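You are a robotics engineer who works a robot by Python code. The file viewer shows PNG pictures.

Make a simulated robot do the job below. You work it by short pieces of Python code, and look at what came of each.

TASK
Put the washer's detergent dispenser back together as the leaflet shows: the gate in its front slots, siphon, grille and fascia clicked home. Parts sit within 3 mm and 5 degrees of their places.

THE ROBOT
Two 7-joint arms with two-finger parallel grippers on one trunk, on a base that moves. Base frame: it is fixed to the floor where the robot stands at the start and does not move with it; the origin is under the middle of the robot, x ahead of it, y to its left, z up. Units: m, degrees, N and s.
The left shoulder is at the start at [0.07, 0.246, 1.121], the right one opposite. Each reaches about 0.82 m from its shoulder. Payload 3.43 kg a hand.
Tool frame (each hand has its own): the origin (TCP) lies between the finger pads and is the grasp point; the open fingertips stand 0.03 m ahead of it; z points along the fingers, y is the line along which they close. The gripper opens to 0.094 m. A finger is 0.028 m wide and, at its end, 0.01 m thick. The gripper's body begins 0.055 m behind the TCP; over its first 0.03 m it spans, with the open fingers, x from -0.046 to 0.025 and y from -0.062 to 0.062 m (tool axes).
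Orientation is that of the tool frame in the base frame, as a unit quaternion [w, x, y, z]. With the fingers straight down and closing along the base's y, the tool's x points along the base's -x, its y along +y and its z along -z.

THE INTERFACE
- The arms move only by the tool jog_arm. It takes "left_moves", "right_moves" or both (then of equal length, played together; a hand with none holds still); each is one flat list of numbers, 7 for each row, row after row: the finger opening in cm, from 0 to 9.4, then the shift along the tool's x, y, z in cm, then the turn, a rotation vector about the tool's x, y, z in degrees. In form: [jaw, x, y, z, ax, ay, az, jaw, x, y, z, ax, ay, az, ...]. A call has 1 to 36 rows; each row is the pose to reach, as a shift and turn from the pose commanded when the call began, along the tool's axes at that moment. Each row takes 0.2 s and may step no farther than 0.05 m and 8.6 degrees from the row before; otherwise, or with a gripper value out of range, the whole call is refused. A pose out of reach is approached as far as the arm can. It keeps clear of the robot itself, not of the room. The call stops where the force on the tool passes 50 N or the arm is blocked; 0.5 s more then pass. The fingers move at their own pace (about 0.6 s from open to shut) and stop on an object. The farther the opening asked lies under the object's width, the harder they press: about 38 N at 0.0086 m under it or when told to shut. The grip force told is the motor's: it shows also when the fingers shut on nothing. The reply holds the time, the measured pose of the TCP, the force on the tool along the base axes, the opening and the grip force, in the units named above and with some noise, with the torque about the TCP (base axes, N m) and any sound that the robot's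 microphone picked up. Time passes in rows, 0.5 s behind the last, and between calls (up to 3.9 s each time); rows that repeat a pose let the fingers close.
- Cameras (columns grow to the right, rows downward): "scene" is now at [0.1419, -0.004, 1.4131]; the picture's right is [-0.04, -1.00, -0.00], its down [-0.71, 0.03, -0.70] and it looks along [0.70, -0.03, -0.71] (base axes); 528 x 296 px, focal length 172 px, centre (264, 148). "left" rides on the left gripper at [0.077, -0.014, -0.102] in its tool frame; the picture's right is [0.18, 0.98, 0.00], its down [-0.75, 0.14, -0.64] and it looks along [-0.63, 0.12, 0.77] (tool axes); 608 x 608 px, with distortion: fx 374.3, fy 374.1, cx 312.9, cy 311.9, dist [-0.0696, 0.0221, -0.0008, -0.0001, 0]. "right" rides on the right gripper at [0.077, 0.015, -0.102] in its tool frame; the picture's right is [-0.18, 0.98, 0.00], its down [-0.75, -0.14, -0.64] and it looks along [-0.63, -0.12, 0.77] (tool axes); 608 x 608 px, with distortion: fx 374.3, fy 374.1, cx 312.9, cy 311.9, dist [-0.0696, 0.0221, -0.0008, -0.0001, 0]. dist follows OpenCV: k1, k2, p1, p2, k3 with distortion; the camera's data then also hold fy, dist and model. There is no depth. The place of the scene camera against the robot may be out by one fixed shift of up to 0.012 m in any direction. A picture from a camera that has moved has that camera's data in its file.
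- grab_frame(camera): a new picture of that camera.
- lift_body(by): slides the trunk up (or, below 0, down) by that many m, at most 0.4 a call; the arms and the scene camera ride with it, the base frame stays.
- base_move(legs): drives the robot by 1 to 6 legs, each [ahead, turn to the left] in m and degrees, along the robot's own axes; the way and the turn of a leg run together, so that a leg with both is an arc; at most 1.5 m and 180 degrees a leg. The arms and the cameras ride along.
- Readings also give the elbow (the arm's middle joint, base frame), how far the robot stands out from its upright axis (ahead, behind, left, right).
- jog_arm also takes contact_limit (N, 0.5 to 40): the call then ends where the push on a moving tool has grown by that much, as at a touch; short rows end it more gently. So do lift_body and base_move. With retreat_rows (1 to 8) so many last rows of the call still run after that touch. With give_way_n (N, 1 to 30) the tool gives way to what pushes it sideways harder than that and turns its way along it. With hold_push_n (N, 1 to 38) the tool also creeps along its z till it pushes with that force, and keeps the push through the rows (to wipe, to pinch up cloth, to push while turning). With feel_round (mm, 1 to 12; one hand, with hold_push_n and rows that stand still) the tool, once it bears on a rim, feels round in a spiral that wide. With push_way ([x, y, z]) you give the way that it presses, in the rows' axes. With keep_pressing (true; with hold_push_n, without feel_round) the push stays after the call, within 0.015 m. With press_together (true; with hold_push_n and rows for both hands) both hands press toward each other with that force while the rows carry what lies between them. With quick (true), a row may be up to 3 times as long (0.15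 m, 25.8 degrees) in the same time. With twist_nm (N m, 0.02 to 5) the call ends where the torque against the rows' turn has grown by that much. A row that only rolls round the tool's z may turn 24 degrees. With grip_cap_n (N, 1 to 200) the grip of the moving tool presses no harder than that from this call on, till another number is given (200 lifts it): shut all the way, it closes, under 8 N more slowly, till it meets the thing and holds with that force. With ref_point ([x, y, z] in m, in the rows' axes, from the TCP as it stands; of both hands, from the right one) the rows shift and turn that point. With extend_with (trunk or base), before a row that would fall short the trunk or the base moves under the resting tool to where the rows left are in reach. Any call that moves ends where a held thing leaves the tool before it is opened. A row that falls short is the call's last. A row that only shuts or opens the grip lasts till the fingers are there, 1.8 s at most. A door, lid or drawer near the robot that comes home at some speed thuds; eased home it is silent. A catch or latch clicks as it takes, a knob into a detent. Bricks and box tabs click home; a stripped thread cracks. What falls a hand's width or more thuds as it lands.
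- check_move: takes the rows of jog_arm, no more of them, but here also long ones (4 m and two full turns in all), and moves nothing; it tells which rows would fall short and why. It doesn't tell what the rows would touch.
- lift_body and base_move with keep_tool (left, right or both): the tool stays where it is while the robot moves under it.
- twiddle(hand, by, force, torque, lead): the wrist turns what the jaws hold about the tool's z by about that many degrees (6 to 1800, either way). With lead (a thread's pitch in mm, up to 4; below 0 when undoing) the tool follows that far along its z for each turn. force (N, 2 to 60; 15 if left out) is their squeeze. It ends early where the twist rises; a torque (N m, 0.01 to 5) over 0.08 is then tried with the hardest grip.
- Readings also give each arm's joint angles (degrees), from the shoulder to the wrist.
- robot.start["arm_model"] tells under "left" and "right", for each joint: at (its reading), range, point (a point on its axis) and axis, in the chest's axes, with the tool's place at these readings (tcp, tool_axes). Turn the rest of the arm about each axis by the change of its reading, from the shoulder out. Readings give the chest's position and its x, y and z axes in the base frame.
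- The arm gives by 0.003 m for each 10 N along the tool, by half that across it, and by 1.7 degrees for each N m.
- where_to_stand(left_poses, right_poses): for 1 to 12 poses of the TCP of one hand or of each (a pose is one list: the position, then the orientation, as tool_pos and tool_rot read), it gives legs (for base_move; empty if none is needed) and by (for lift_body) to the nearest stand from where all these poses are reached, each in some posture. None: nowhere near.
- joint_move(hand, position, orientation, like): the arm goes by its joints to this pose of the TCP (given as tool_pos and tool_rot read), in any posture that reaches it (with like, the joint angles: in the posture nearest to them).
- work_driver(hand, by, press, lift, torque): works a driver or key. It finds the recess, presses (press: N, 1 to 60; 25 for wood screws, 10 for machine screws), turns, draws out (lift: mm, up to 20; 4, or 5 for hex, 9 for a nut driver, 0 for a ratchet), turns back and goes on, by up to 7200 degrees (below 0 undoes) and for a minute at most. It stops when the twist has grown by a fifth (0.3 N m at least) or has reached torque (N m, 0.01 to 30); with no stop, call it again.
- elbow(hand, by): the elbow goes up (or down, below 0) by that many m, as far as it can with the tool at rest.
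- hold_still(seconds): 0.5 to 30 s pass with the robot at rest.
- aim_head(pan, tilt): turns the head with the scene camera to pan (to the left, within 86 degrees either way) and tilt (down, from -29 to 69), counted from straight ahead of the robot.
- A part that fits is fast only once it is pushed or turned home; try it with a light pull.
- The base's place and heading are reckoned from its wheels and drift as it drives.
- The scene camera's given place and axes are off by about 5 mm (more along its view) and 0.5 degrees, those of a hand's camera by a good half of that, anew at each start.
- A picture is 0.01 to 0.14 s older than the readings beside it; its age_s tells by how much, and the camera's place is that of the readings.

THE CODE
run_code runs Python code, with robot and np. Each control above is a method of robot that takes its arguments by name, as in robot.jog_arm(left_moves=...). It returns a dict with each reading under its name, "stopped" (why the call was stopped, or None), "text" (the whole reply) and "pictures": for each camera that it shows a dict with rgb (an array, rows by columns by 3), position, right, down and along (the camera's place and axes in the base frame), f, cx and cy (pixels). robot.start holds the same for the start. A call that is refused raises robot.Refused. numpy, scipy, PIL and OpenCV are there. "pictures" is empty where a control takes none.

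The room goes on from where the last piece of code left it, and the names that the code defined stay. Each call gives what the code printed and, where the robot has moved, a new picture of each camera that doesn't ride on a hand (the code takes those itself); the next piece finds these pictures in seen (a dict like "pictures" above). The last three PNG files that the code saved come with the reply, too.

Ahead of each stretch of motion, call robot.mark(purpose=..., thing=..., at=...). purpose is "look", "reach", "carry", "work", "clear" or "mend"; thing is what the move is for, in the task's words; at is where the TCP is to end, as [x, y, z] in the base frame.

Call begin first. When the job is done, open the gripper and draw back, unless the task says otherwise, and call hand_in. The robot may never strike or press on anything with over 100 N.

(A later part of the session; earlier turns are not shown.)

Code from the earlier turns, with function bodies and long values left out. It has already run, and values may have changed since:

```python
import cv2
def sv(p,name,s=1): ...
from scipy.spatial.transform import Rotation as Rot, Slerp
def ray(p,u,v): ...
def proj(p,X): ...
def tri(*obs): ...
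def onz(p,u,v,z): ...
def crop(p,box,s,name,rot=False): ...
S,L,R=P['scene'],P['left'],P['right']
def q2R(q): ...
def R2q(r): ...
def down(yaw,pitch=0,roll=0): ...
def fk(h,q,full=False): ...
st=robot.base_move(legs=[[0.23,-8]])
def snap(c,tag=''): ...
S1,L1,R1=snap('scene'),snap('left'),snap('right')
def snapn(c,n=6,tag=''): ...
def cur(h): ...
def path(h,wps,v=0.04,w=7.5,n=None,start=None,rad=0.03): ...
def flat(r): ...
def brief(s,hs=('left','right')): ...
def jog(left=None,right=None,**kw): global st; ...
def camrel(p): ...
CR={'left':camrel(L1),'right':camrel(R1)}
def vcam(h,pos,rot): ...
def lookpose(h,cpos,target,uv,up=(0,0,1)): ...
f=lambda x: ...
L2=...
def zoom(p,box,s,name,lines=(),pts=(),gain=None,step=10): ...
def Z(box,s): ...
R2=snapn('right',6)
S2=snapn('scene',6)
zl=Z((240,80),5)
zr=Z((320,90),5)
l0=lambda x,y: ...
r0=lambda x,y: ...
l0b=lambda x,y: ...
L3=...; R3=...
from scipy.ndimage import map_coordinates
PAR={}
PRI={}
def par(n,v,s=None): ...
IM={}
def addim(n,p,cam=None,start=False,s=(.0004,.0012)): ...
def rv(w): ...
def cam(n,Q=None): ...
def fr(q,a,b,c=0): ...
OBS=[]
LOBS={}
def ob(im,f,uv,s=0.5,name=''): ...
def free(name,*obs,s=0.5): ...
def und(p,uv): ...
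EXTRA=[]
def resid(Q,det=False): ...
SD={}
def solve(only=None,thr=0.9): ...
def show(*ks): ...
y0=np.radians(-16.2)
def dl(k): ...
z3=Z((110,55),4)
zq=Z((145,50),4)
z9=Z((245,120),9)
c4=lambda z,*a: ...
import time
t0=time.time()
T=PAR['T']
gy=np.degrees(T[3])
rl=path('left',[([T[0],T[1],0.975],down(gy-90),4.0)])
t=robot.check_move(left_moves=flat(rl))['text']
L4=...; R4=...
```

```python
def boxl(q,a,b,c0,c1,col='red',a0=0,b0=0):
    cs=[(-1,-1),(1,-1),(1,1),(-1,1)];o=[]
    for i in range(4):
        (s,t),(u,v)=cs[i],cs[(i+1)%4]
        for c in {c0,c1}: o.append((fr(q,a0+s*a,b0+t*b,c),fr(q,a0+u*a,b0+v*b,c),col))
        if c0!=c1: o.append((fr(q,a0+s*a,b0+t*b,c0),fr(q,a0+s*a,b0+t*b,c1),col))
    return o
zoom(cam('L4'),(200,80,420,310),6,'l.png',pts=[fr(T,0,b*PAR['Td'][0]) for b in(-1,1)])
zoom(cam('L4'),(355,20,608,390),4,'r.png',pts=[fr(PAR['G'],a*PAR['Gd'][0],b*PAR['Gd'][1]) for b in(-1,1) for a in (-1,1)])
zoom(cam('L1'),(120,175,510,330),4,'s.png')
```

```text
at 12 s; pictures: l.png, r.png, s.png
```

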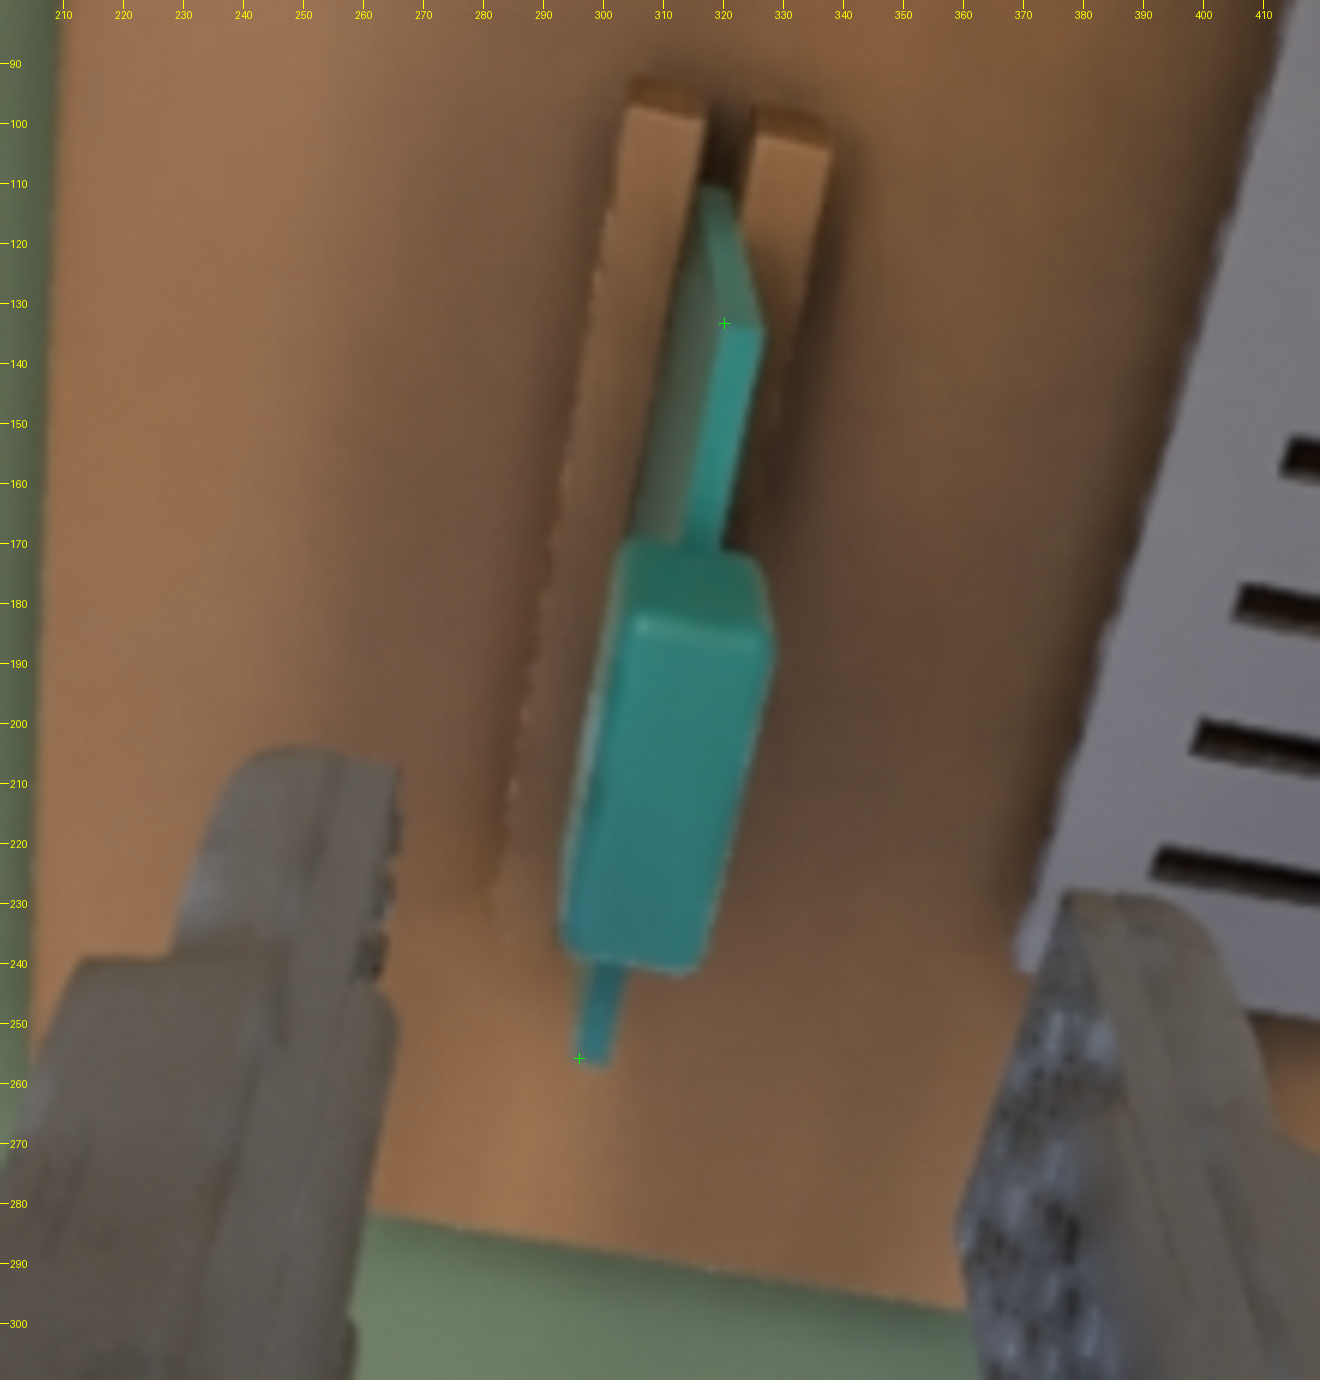

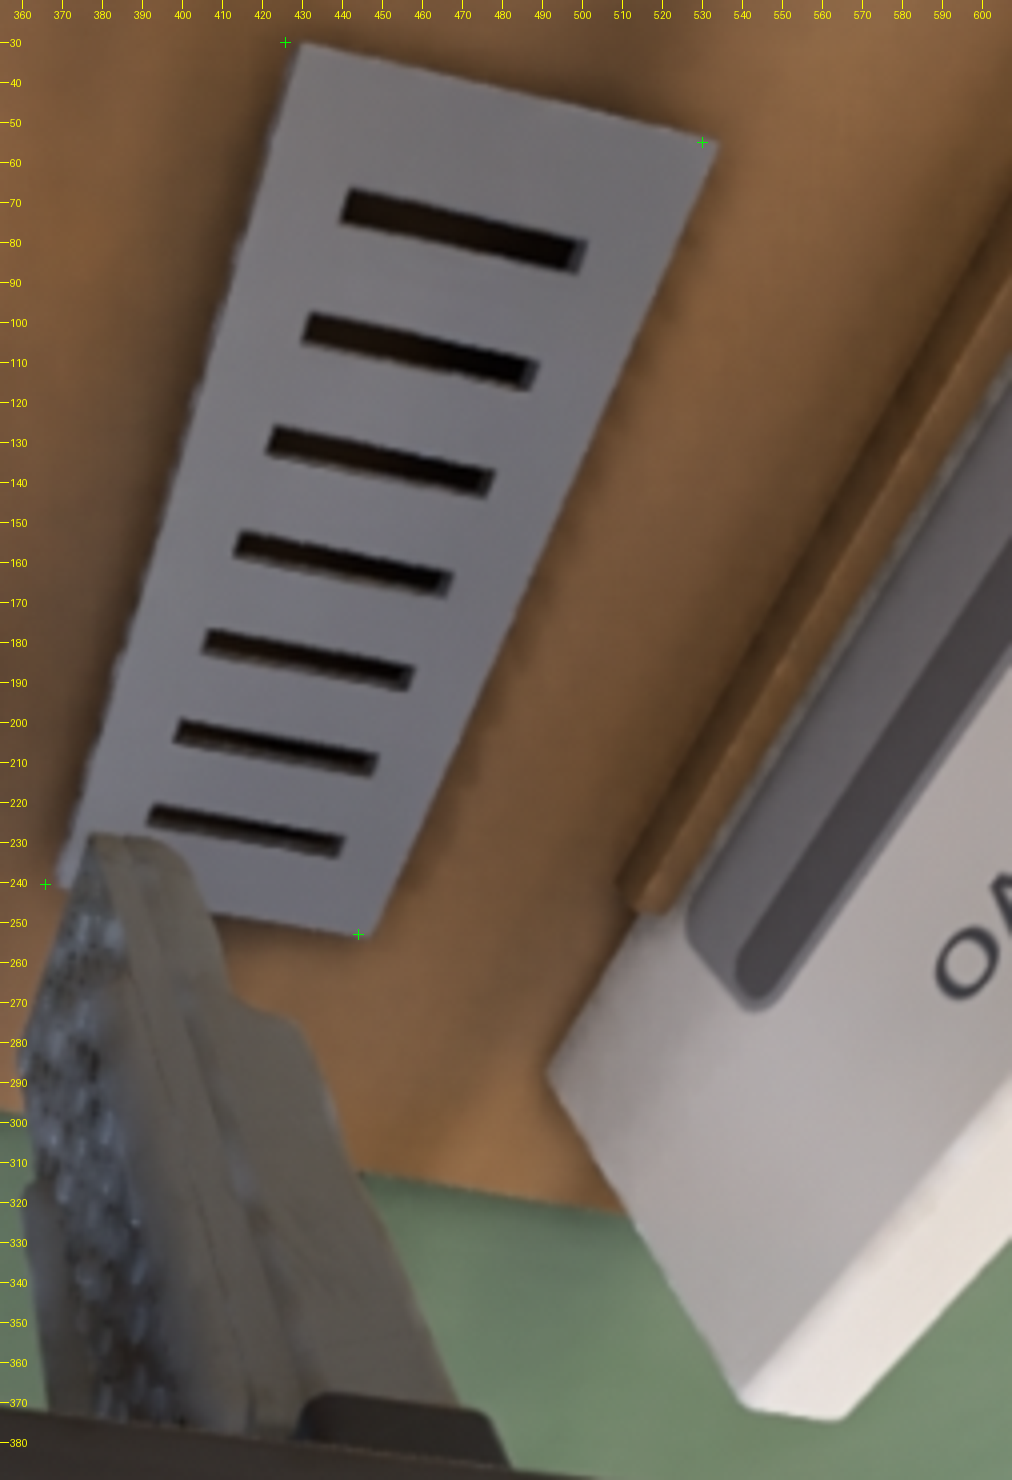

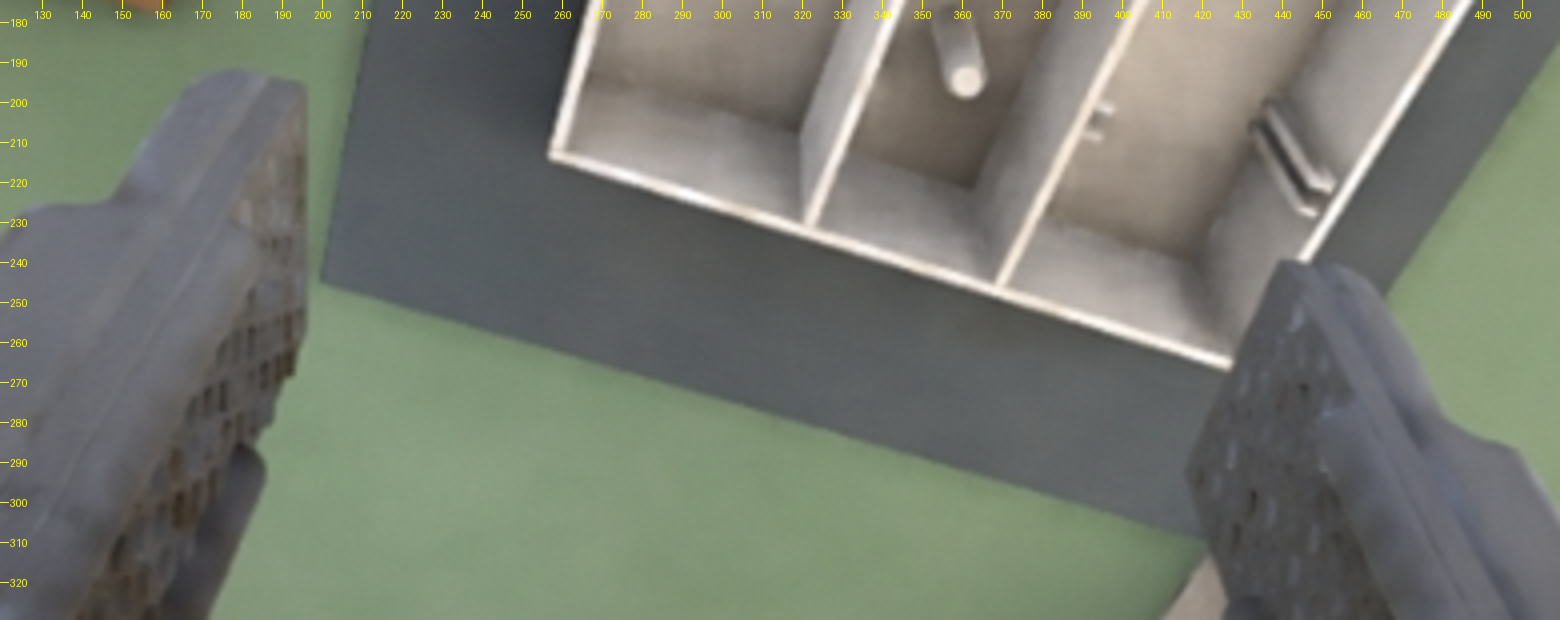

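```python
L['tp']=np.array(robot.start['left_tool_pos']);L['tq']=robot.start['left_tool_rot'];R['tp']=np.array(robot.start['right_tool_pos']);R['tq']=robot.start['right_tool_rot']
for h,ims in [('left',[L,L1,L2,L3,L4]),('right',[R,R1,R2,R3,R4])]:
    c=[camrel(p) for p in ims];print(np.array([x[0] for x in c]).round(4))
    A=np.mean([x[1] for x in c],0);U,_,V=np.linalg.svd(A);CR[h]=(np.mean([x[0] for x in c],0),U@V)
# the two mounts are mirror images
m=np.array([1,-1,1]);t=(CR['left'][0]+CR['right'][0]*m)/2;A=(CR['left'][1]+CR['right'][1]*m*np.array([[-1],[1],[1]]))/2;U,_,V=np.linalg.svd(A);A=U@V
CR={'left':(t,A),'right':(t*m,A*m*np.array([[-1],[1],[1]]))};print(CR)
for h in CR: addim('t'+h,vcam(h,np.zeros(3),Rot.identity()),h,s=(.0002,.0005))
def toolof(n):
    p=IM[n];t,A=CR[p['cam']];c=PAR['i'+n];pos=p['position']+c[:3]@p['A'];B=rv(c[3:]).T@p['A'];Rm=B.T@A
    return pos-Rm@t,Rot.from_matrix(Rm)
par('fing',[0.013,0.0,0.03],[.002,.001,.0007])
def fob(h,sx,sy,w,uv): ob('t'+h,lambda Q:np.array([sx*Q['fing'][0],sy*(w/2+Q['fing'][1]),Q['fing'][2]]),uv,0.8,'fing%d%d'%(sx,sy))
za=Z((200,80),6);zb=Z((355,20),4);zc=Z((120,175),4)
fob('left',1,-1,.0942,zc(306,82));fob('left',1,1,.0942,zc(1280,259));fob('left',-1,1,.0942,zc(1184,475));fob('left',1,-1,.0422,za(403,765));fob('left',1,1,.0422,za(1063,888));fob('left',-1,1,.0422,za(953,1232))
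fob('right',1,1,.0943,zq(1136,566));fob('right',1,-1,.0943,zq(170,736));fob('right',-1,-1,.0943,zq(268,946))
for (a,b),uv in {(-1,1):(302,40),(1,1):(719,144),(1,-1):(371,937),(-1,-1):(56,886)}.items(): ob('L4',lambda Q,a=a,b=b:fr(Q['G'],a*Q['Gd'][0],b*Q['Gd'][1]),zb(*uv),0.5,'G%d%d'%(a,b))
for b,uv in [(1,za(745,326)),(-1,za(592,1066))]: ob('L4',lambda Q,b=b:fr(Q['T'],0,b*Q['Td'][0]),uv,0.5,'Tp%d'%b)
for a,b,c,uv in [(-1,-1,1,zb(544,1072)),(-1,-1,0,zb(745,1410)),(1,-1,0,zb(843,1423))]: ob('L4',lambda Q,a=a,b=b,c=c:fr(Q['F'],a*Q['Fd'][0],b*Q['Fd'][1],-c*Q['Fd'][2]),uv,0.8,'F%d%d%d'%(a,b,c))
solve();show('fing','cleft','cright','iL4','iL3','iL1','D','Dd','G','Gd','B','T','Td','Si','F','Fd','post')
print('gate bottom',onz(cam('L4'),*za(714,185),PAR['B'][2]),fr(PAR['T'],0,PAR['Td'][0]))
print(toolof('L4')[0],st['left_tool_pos'])
```

```text
[[ 0.078  -0.0147 -0.102 ]
 [ 0.0768 -0.015  -0.1009]
 [ 0.0791 -0.0144 -0.1025]
 [ 0.0758 -0.0154 -0.1011]
 [ 0.0767 -0.014  -0.1017]]
[[ 0.077   0.015  -0.1019]
 [ 0.0774  0.0156 -0.1022]
 [ 0.0787  0.0157 -0.1013]
 [ 0.078   0.015  -0.1003]
 [ 0.0779  0.0151 -0.1002]]
{'left': (array([ 0.07754853, -0.01498202, -0.10140513]), array([[ 0.18452192,  0.98282834, -0.00032599],
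       [-0.75369177,  0.14128959, -0.64186133],
       [-0.63079345,  0.11868318,  0.76682066]])), 'right': (array([ 0.07754853,  0.01498202, -0.10140513]), array([[-0.18452192,  0.98282834,  0.00032599],
       [-0.75369177, -0.14128959, -0.64186133],
       [-0.63079345, -0.11868318,  0.76682066]]))}
rms 0.425
  res L0 G-11 [-0.94  0.25]
  res L0 B-11 [ 0.17 -0.91]
  res R3 Tt11 [0.98 0.47]
  res L1 F-110 [-0.93  0.08]
  res tleft fing-11 [-0.08 -0.91]
fing [0.0136 0.0003 0.03  ] +- [0.0002 0.0002 0.0007]
cleft [-0.0008  0.0024  0.0018  0.0046  0.0014 -0.0077] +- [0.0004 0.0006 0.0008 0.0024 0.0021 0.0016]
cright [ 0.0004  0.0032 -0.0001 -0.0069  0.0028  0.0016] +- [0.0005 0.0006 0.0009 0.0019 0.0017 0.0018]
iL4 [-0.0002  0.      0.      0.0001 -0.0004 -0.0001] +- [0.0003 0.0003 0.0004 0.0011 0.0011 0.0011]
iL3 [ 0.0001  0.0001 -0.0001 -0.0002  0.0004  0.    ] +- [0.0004 0.0004 0.0004 0.0011 0.0011 0.0011]
iL1 [ 0.0005 -0.0002 -0.0004  0.0002  0.0009  0.0003] +- [0.0007 0.0007 0.0008 0.0017 0.0017 0.0017]
D [ 0.6178  0.1316  0.8976 -0.2775] +- [0.0006 0.0006 0.0011 0.0022]
Dd [ 0.2354  0.0911 -0.0282  0.0224] +- [0.0006 0.0003 0.0006 0.0005]
G [ 0.6445 -0.2316  0.862  -0.259 ] +- [0.0005 0.0004 0.0009 0.0025]
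Gd [0.0268 0.0566 0.0165 0.0138] +- [0.0001 0.0002 0.1    0.1   ]
B [ 0.6471 -0.2148  0.8479 -0.2917] +- [0.0007 0.0006 0.0013 0.0027]
T [ 0.5711 -0.2341  0.8995 -0.2885] +- [0.0004 0.0004 0.0009 0.0044]
Td [0.0325 0.0145 0.0053 0.0142] +- [0.0002 0.0003 0.0003 0.0006]
Si [ 0.6031 -0.1185  0.8969 -0.2864] +- [0.0005 0.0005 0.0009 0.0142]
F [ 0.7331 -0.2406  0.933  -0.2906] +- [0.0006 0.0005 0.0009 0.0033]
Fd [0.0084 0.0988 0.083 ] +- [0.0002 0.0004 0.0007]
post [0.8021 0.076  0.8836] +- [0.0007 0.0007 0.0015]
gate bottom [ 0.5783 -0.203   0.8479] [ 0.58036716 -0.20302452  0.8994955 ]
[ 0.57444983 -0.23531057  0.97397946] [0.5742, -0.2343, 0.9738]
at 12 s; pictures: none, as the robot has not moved
```

```python
T=PAR['T'];gp=fr(T,-0.0008,0,0.0255);gr=down(np.degrees(T[3])-90)
robot.mark(purpose='reach',thing='gate',at=list(gp))
rl=path('left',[(gp,gr,3.0)],v=0.02,start=toolof('L4'))
rl=np.vstack([rl,np.r_[0,rl[-1,1:]]])
jog(left=rl)
L5=snapn('left',3);addim('L5',L5);print(toolof('L5')[0],gp)
zoom(cam('L5'),(200,80,440,360),5,'l.png')
```

```text
t 13.8 stopped None
left_tool_pos: [0.5693, -0.2338, 0.9233]
left_tool_rot: [0.0, 0.8, 0.599, 0.001]
left_wrist_force: [-2.8, 1.3, -1.2]
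left_moment: [0.1, 0.12, -0.09]
left_width: 0.0109
left_gripper_force: 37.6
left_joint angles: [121.0, -17.2, 63.9, 83.2, -31.2, -74.5, 6.4]
left_elbow: [0.556, 0.071, 1.2509]
left joints allow a turn about the tool's z of: [210.0, -20.0]
chest position: [0.2342, -0.016, 1.1211]
[ 0.56893581 -0.23335596  0.92369114] [ 0.57036742 -0.2339086   0.9249955 ]
at 14 s; pictures: scene, l.png
```

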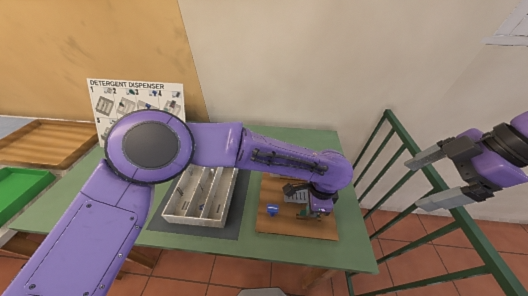

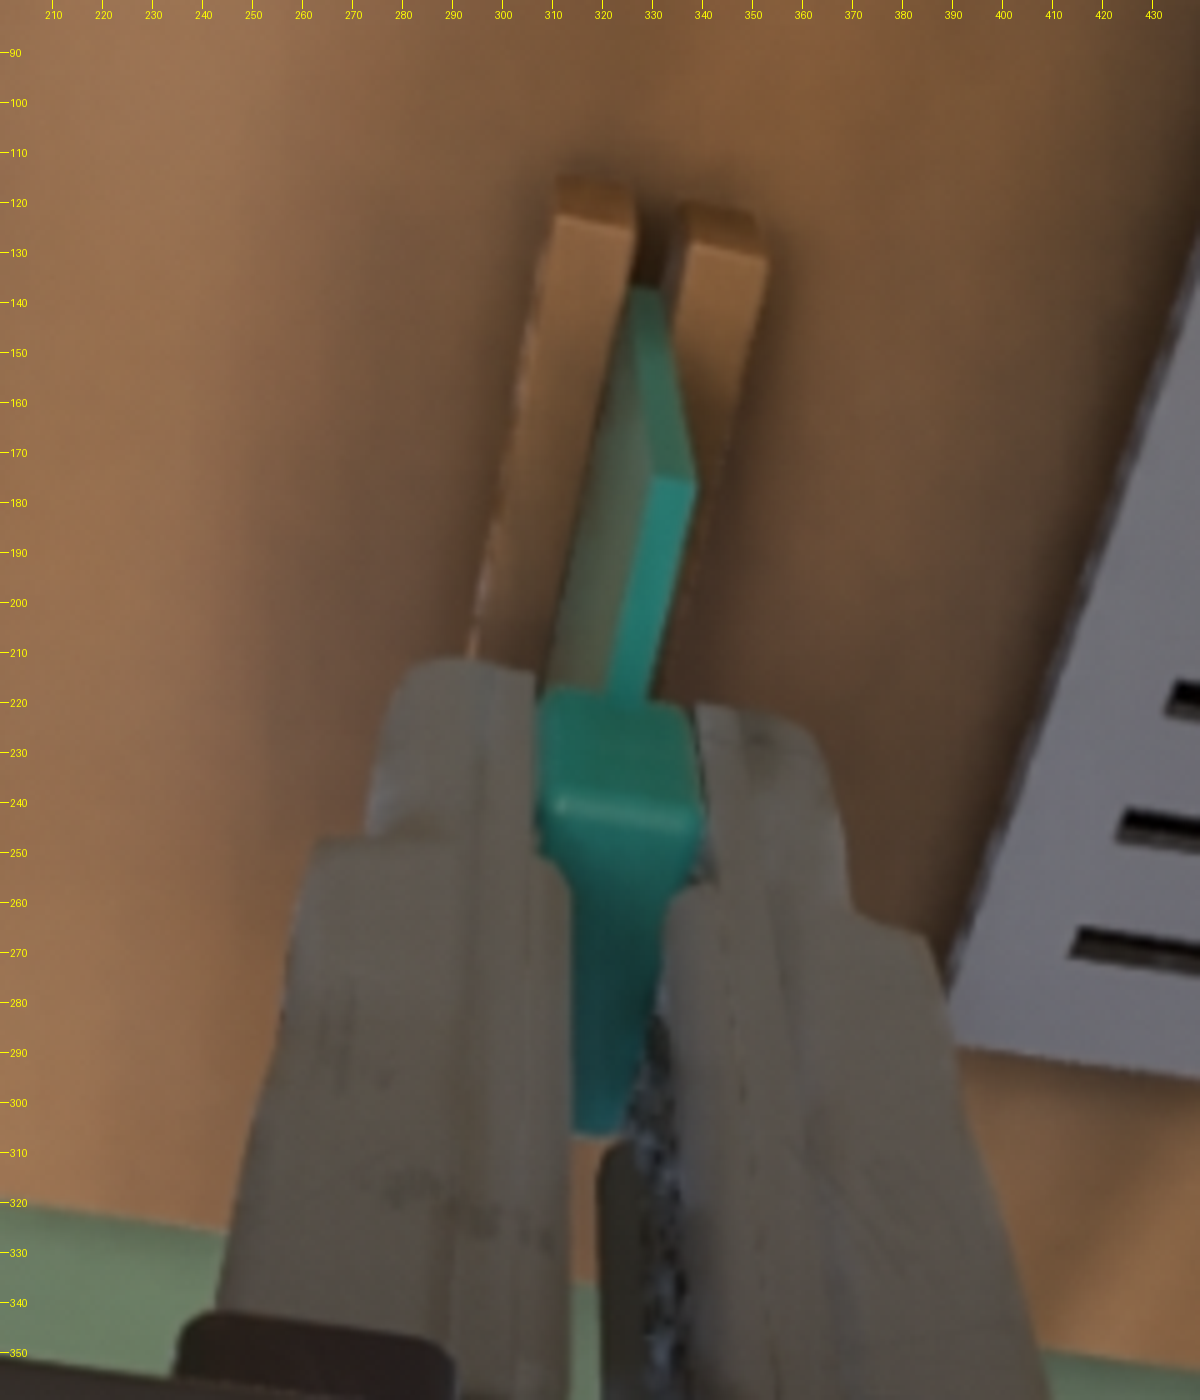

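```python
free('sLf',('L3',z3(672,254)),('L1',zl(1335,245)));free('sLb',('L3',z3(715,264)),('L1',zl(1310,287)))
free('sRf',('L3',z3(633,592)),('L1',zl(1030,115)));free('sRb',('L3',z3(669,597)),('L1',zl(1008,160)))
solve(thr=1.2)
def inv(q,X):
    d=np.array(X)-q[:3];cs,sn=np.cos(q[3]),np.sin(q[3]);return np.array([d[0]*cs+d[1]*sn,-d[0]*sn+d[1]*cs,d[2]])
D=PAR['D']
for k in ['sLf','sLb','sRf','sRb','post','ribL','ribR','IIa']: print(k,(inv(D,PAR[k])*1000).round(1))
sa=np.mean([inv(D,PAR[k])[0] for k in ['sLf','sLb','sRf','sRb']]);sb=(PAR['Dd'][1]+PAR['Dd'][3])/2
tp=fr(D,sa,sb,0.0758+0.007);tr=down(np.degrees(D[3])-90);print(tp)
p0,r0_=toolof('L5')
rl=path('left',[(p0+[0,0,0.085],r0_,0),(np.r_[tp[:2],1.012],tr,0),(tp,tr,0)],v=0.033,start=(p0,r0_))
robot.mark(purpose='carry',thing='gate',at=list(fr(D,sa,sb,0.024)))
jog(left=rl)
L6=snapn('left',4);addim('L6',L6);print(toolof('L6')[0],tp)
sv(L6,'r.png',2);zoom(cam('L6'),(230,70,430,270),7,'l.png')
```

```text
rms 0.408
sLf [94.2 86.2 -2.2]
sLb [101.3  86.1  -1.7]
sRf [94.6 27.3 -2. ]
sRb [101.5  27.5  -2.1]
post [192.5  -3.  -14. ]
ribL [122.2  19.   -0.1]
ribR [122.3 -24.7  -0.5]
IIa [ 58.1  63.7 -51.8]
[0.72752456 0.1593429  0.98036353]
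t 17.9 stopped None
left_tool_pos: [0.728, 0.1604, 0.9812]
left_tool_rot: [0.004, 0.798, 0.603, 0.0]
left_wrist_force: [-0.3, 0.2, 0.5]
left_moment: [-0.03, 0.01, -0.03]
left_width: 0.0109
left_gripper_force: 38.3
left_joint angles: [131.6, 54.9, 50.2, 112.9, -42.8, -93.0, -22.2]
left_elbow: [0.5178, 0.4196, 1.2295]
left joints allow a turn about the tool's z of: [160.0, -270.0]
chest position: [0.2345, -0.0157, 1.1214]
[0.72713964 0.15841392 0.98186653] [0.72752456 0.1593429  0.98036353]
at 18 s; pictures: scene, r.png, l.png
```

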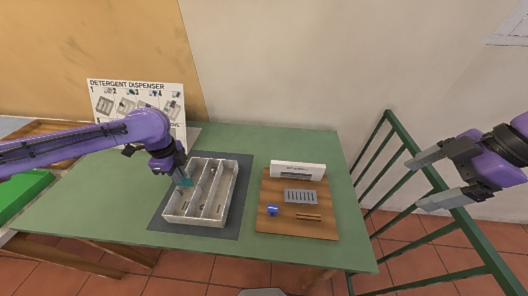

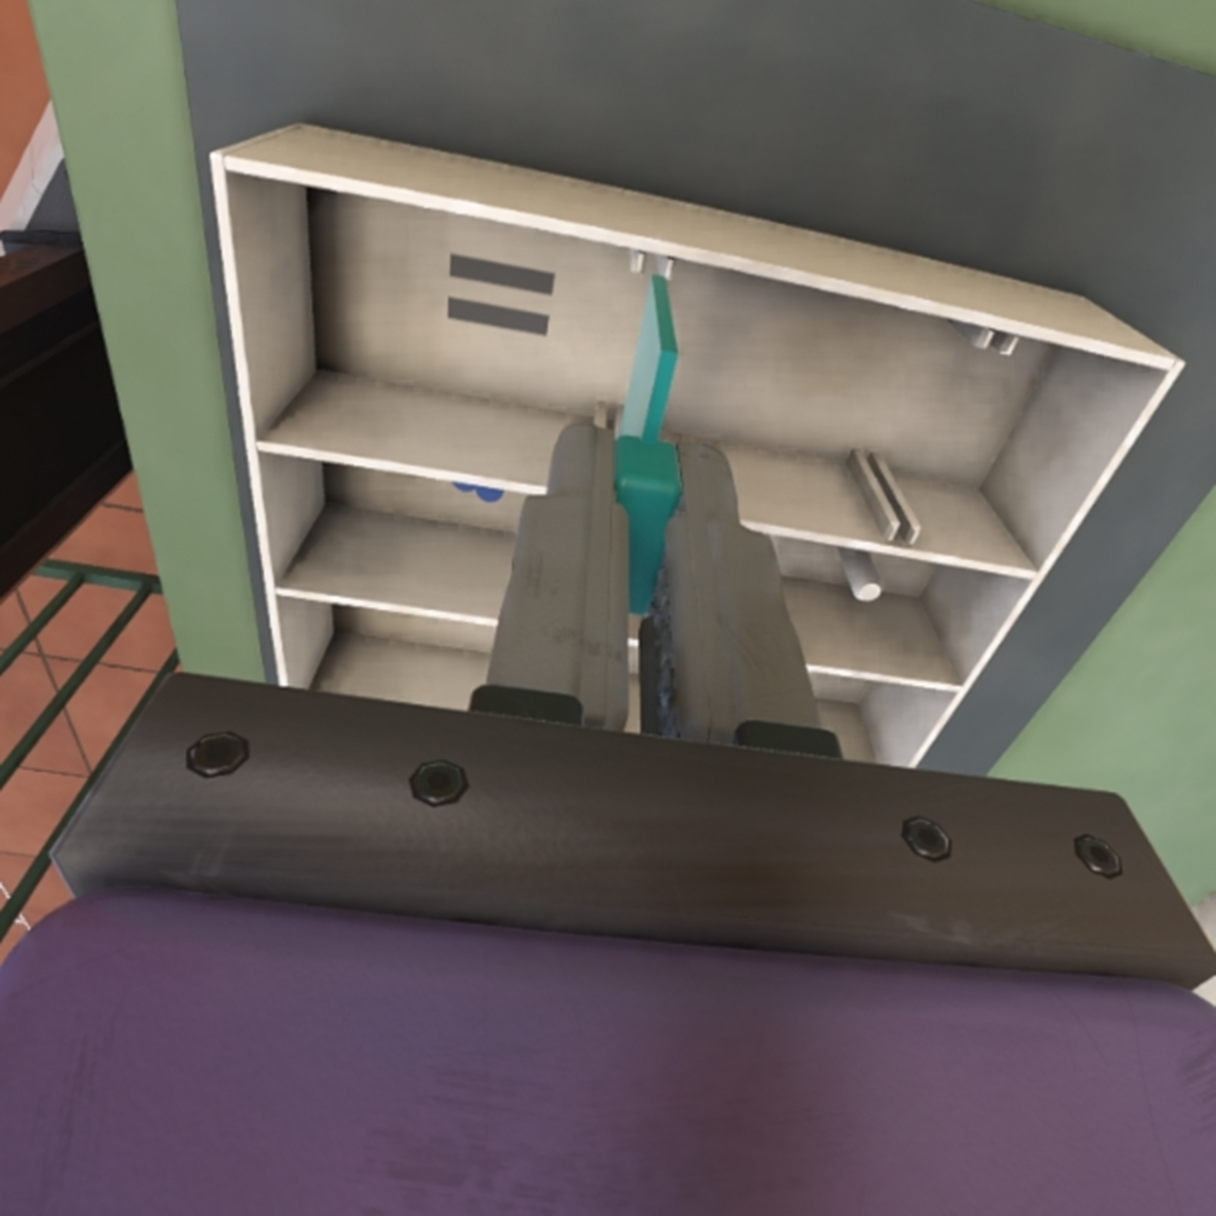

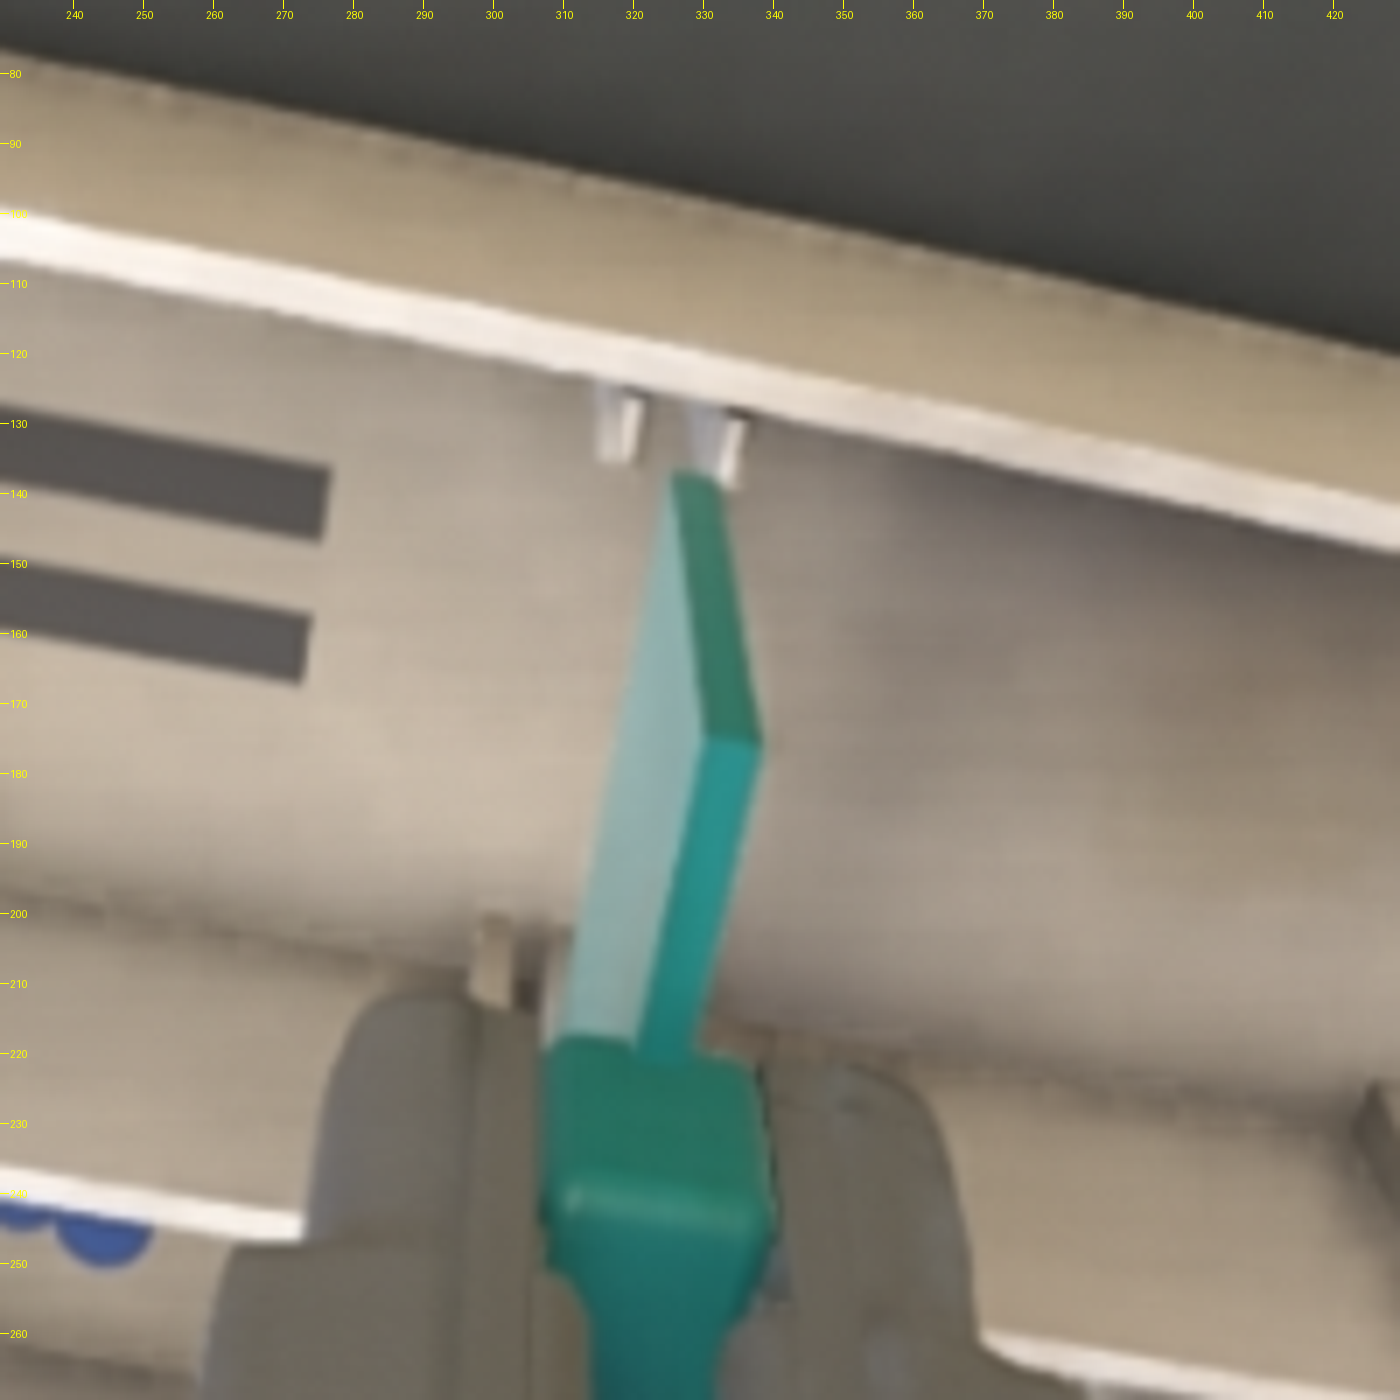

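```python
def ridge(im,k,f=None,half=8,n=30,s=0.4,minb=195):
    f=f or dl(k);p=cam(im);g=p['rgb'].astype(float).mean(2);A,B=f(PAR);out=[];ws=[]
    d=(B-A)/np.linalg.norm(B-A);nn=np.array([-d[1],d[0],0])
    for t in np.linspace(0.04,0.96,n):
        X=A+(B-A)*t;u,u2,u3=proj(p,[X,X+d*1e-3,X+nn*1e-3]);tg=(u2-u)/np.linalg.norm(u2-u);nr=np.array([-tg[1],tg[0]]);sc=abs((u3-u)@nr)
        if not(10<u[0]<598 and 10<u[1]<400) or (X-p['position'])@p['along']<0.05: continue
        o=np.arange(-half,half+.01,0.125)
        pr=np.mean([map_coordinates(g,((u+j*tg)[None]+o[:,None]*nr)[:,::-1].T,order=3,prefilter=False) for j in(-2,-1,0,1,2)],0)
        i=pr.argmax()
        if pr[i]<minb or i<12 or i>len(o)-12: continue
        gr=np.gradient(pr);a=gr[:i].argmax();b=i+gr[i:].argmin();w=o[b]-o[a]
        if gr[a]<1.0 or gr[b]>-1.0 or abs(w-max(2.5*sc,2.6))>1.1: continue
        out.append((u+nr*(o[a]+o[b])/2,(o[a]+o[b])/2,t));ws.append(w/sc)
    if len(out)<4: return
    e=np.array([x[1] for x in out]);t=np.array([x[2] for x in out]);ok=abs(e-np.median(e))<2
    for _ in range(2):
        if ok.sum()<3: return
        ok=abs(e-np.polyval(np.polyfit(t[ok],e[ok],1),t))<0.5
    LOBS[(im,k)]=(f,und(p,np.array([x[0] for x in out])[ok]),s);return k,int(ok.sum()),round(float(np.median(ws)),2),round(float(e[ok].mean()),1)
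KS=['front','back','lw','d2','d1','rw']
for im in ['L6','L3','L1','L0']: print(im,[ridge(im,k) for k in KS])
z6=Z((230,70),7)
free('sLf',('L6',z6(632,431)));free('sLb',('L6',z6(734,453)))
solve(thr=1.2)
print([ridge('L6',k) for k in KS]);solve(thr=1.2)
show('cleft','iL6','D','Dd','T','Td','B')
D=PAR['D']
for k in ['sLf','sLb','sRf','sRb','post','ribL','ribR','IIa']: print(k,(inv(D,PAR[k])*1000).round(1))
def tz(h,uv,z):
    o,d=ray(cam('t'+h),*uv);return o+d*(z-o[2])/d[2]
def ty(h,uv,y):
    o,d=ray(cam('t'+h),*uv);return o+d*(y-o[1])/d[1]
p5,r5=toolof('L5');print('expected in tool',r5.inv().apply(fr(PAR['T'],0,PAR['Td'][0])-p5),r5.inv().apply(np.r_[fr(PAR['T'],0,PAR['Td'][0])[:2],PAR['B'][2]]-p5))
zt_=p5[2]-PAR['T'][2];zb_=p5[2]-PAR['B'][2]
gt=tz('left',z6(734,740),zt_);gb=tz('left',z6(694,472),zb_);print(gt,gb)
p6,r6=toolof('L6')
print('near bottom',inv(D,p6+r6.apply(gb))*1000,'near top',inv(D,p6+r6.apply(gt))*1000,'tcp',inv(D,p6)*1000)
print('rot err',(r6.inv()*down(np.degrees(D[3])-90)).as_rotvec(degrees=True))
print('top edge',tz('left',z6(666,1045),zt_),'bottom edge front face',tz('left',z6(672,470),zb_),tz('left',z6(566,1020),zb_))
```

```text
L6 [('front', 27, 2.83, -2.3), ('back', 27, 3.06, -0.4), ('lw', 24, 2.87, 0.9), ('d2', 22, 2.97, 0.9), ('d1', 16, 2.93, 0.9), None]
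L3 [('front', 16, 2.83, -0.2), ('back', 17, 3.03, 0.4), ('lw', 30, 2.88, 0.1), ('d2', 26, 2.96, -0.0), ('d1', 25, 2.95, -0.0), ('rw', 26, 3.18, -0.3)]
L1 [None, ('back', 30, 3.11, 0.5), ('lw', 26, 2.99, -0.4), ('d2', 25, 2.9, -0.3), ('d1', 23, 2.88, -0.1), ('rw', 19, 3.18, 0.2)]
L0 [('front', 30, 3.1, -0.5), None, ('lw', 17, 3.4, -0.2), ('d2', 17, 3.12, -0.1), ('d1', 21, 3.06, 0.0), ('rw', 23, 3.57, 0.0)]
rms 0.345
[('front', 27, 2.82, -0.0), ('back', 27, 3.08, -0.0), ('lw', 27, 2.89, 0.0), ('d2', 22, 2.94, 0.0), ('d1', 16, 2.98, 0.0), None]
rms 0.344
cleft [-0.0012  0.002   0.0014  0.0023  0.0032 -0.0064] +- [0.0003 0.0005 0.0008 0.001  0.0014 0.0012]
iL6 [0.0001 0.     0.0002 0.0004 0.002  0.0001] +- [0.0003 0.0003 0.0003 0.0009 0.0009 0.0008]
D [ 0.6174  0.1317  0.8981 -0.2792] +- [0.0004 0.0004 0.0009 0.0015]
Dd [ 0.2362  0.0912 -0.0283  0.0224] +- [0.0004 0.0001 0.0001 0.0001]
T [ 0.5711 -0.234   0.8996 -0.2879] +- [0.0004 0.0004 0.0009 0.0044]
Td [0.0325 0.0145 0.0053 0.0142] +- [0.0002 0.0003 0.0003 0.0006]
B [ 0.6469 -0.2148  0.8484 -0.2913] +- [0.0007 0.0005 0.0012 0.0026]
sLf [94.8 86.3 -2.6]
sLb [101.8  86.2  -2.3]
sRf [94.9 27.2 -2.3]
sRb [101.8  27.3  -2.4]
post [192.9  -3.  -13.9]
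ribL [122.5  18.9  -0.2]
ribR [122.6 -24.8  -0.4]
IIa [ 58.4  63.7 -51.6]
expected in tool [0.03236542 0.00230846 0.02417752] [0.03223572 0.002335   0.07541201]
[ 0.03235891 -0.00012159  0.0240967 ] [ 0.03147914 -0.00021465  0.07533137]
near bottom [98.76275246 87.19325463  8.21688137] near top [98.49343533 88.22545027 59.44807688] tcp [98.4689694  55.93844379 83.64133134]
rot err [0.40445303 0.17053975 0.04322476]
top edge [0.01608281 0.000022   0.0240967 ] bottom edge front face [ 0.03132627 -0.00161976  0.07533137] [-0.00734702 -0.00113566  0.07533137]
at 18 s; pictures: none, as the robot has not moved
```

```python
def rel(p0,r0,p,r,j): return [j]+list(r0.inv().apply(np.array(p)-p0)*100)+list((r0.inv()*r).as_rotvec(degrees=True))
tr=down(np.degrees(D[3])-90)
rl=np.array([rel(p6,r6,fr(D,0.0983,0.0568,z),tr,0) for z in [0.0805,0.076,0.066,0.05,0.035,0.027,0.0232]])
print(rl.round(2))
robot.mark(purpose='carry',thing='gate',at=list(fr(D,0.0983,0.0568,0.0235)))
jog(left=rl,contact_limit=6)
L7=snapn('left',3);addim('L7',L7);print(inv(D,toolof('L7')[0])*1000)
def dlines(col='red'): return [(*dl(k)(PAR),col) for k in KS]
zoom(cam('L7'),(0,0,608,400),2,'r.png',lines=dlines(),step=50);zoom(cam('L7'),(230,70,430,270),6,'l.png')
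```

```text
[[ 0.    0.09 -0.02  0.31  0.4   0.17  0.04]
 [ 0.    0.09 -0.02  0.76  0.4   0.17  0.04]
 [ 0.    0.09 -0.03  1.76  0.4   0.17  0.04]
 [ 0.    0.1  -0.04  3.36  0.4   0.17  0.04]
 [ 0.    0.1  -0.05  4.86  0.4   0.17  0.04]
 [ 0.    0.1  -0.06  5.66  0.4   0.17  0.04]
 [ 0.    0.1  -0.06  6.04  0.4   0.17  0.04]]
t 20.9 stopped None
left_tool_pos: [0.727, 0.159, 0.921]
left_tool_rot: [-0.002, 0.798, 0.603, 0.0]
left_wrist_force: [0.8, 0.7, 1.3]
left_moment: [0.02, 0.01, 0.05]
left_width: 0.0109
left_gripper_force: 37.8
left_joint angles: [124.2, 54.5, 48.6, 113.5, -52.1, -85.1, -23.3]
left_elbow: [0.536, 0.4133, 1.2117]
left joints allow a turn about the tool's z of: [160.0, -280.0]
chest position: [0.2347, -0.0159, 1.1213]
[98.0105021  56.48644976 22.15897436]
at 21 s; pictures: scene, r.png, l.png
```

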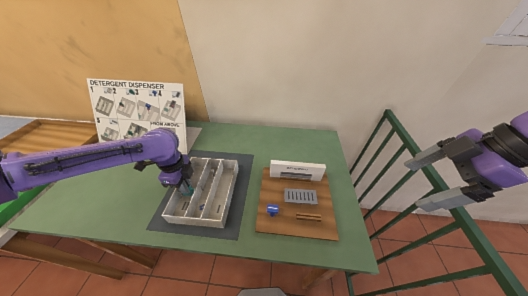

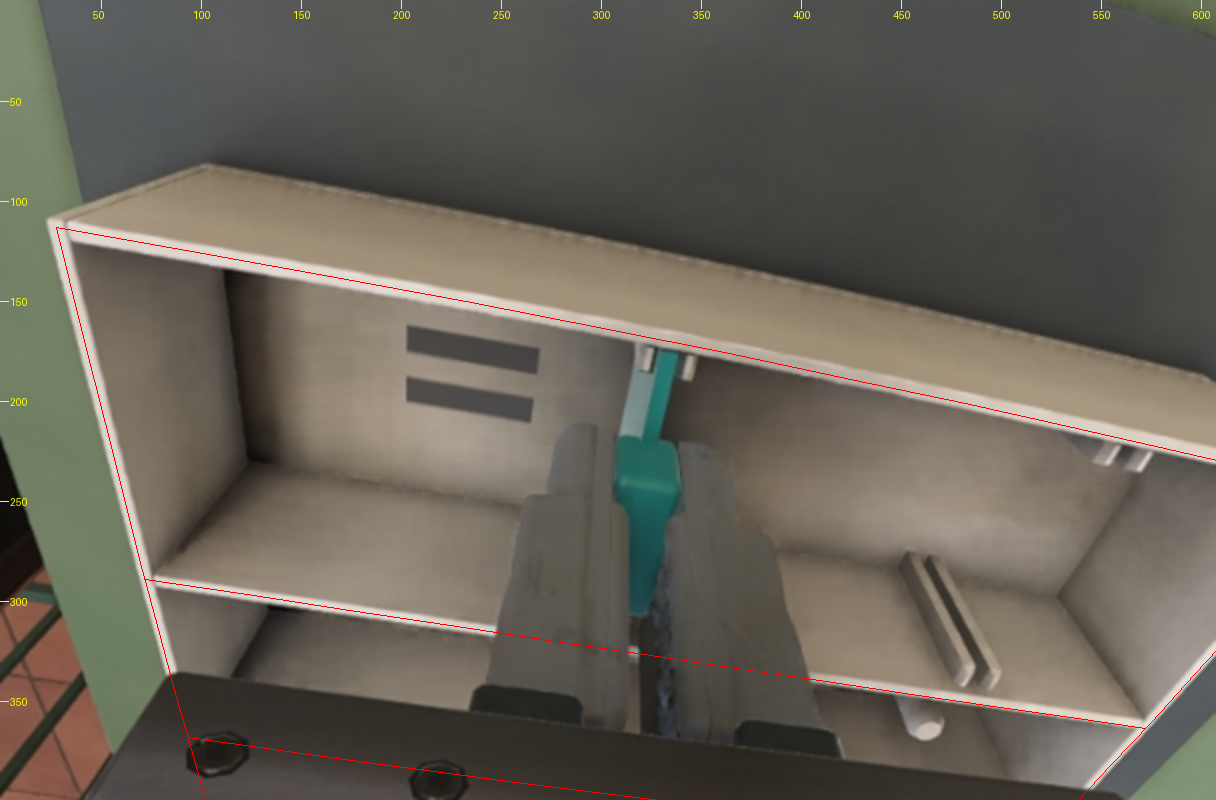

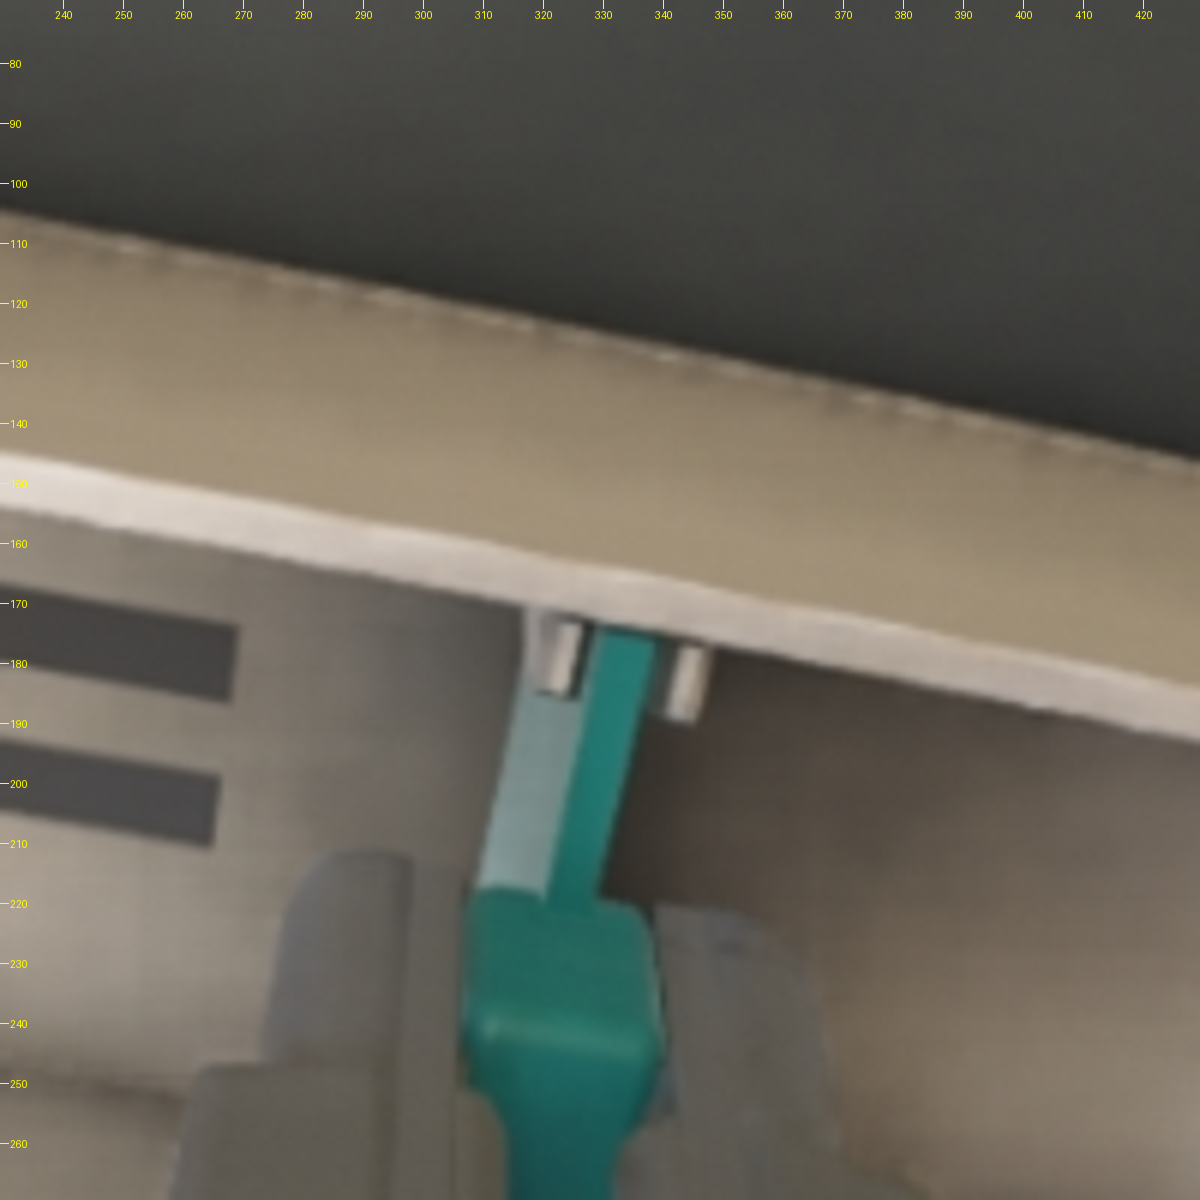

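```python
robot.mark(purpose='work',thing='gate',at=list(fr(D,0.0983,0.0568,0.021)))
jog(left=np.array([[0,0,0,z,0,0,0] for z in [0.1,0.2,0.3,0.4]]),contact_limit=6)
L8=snapn('left',2);addim('L8',L8);print(inv(D,toolof('L8')[0])*1000)
zoom(cam('L8'),(230,120,430,270),5,'l.png')
```

```text
t 22.3 stopped stopped in row 4 (left hand): the force on the tool changed by as much as was asked; the commanded pose now lies on the row's line, as far along as the tool got
left_tool_pos: [0.7271, 0.1591, 0.921]
left_tool_rot: [-0.002, 0.798, 0.603, -0.001]
left_wrist_force: [0.6, 0.2, 0.5]
left_moment: [0.01, 0.08, -0.02]
left_width: 0.0109
left_gripper_force: 38.3
left_joint angles: [124.3, 54.5, 48.4, 113.5, -52.0, -85.1, -23.4]
left_elbow: [0.536, 0.4133, 1.2117]
left joints allow a turn about the tool's z of: [160.0, -280.0]
chest position: [0.2347, -0.0159, 1.1212]
stopped in row 4 (left hand): the force on the tool changed by as much as was asked; the commanded pose now lies on the row's line, as far along as the tool got
[98.02222827 56.65511027 22.09362365]
at 22 s; pictures: scene, l.png
```

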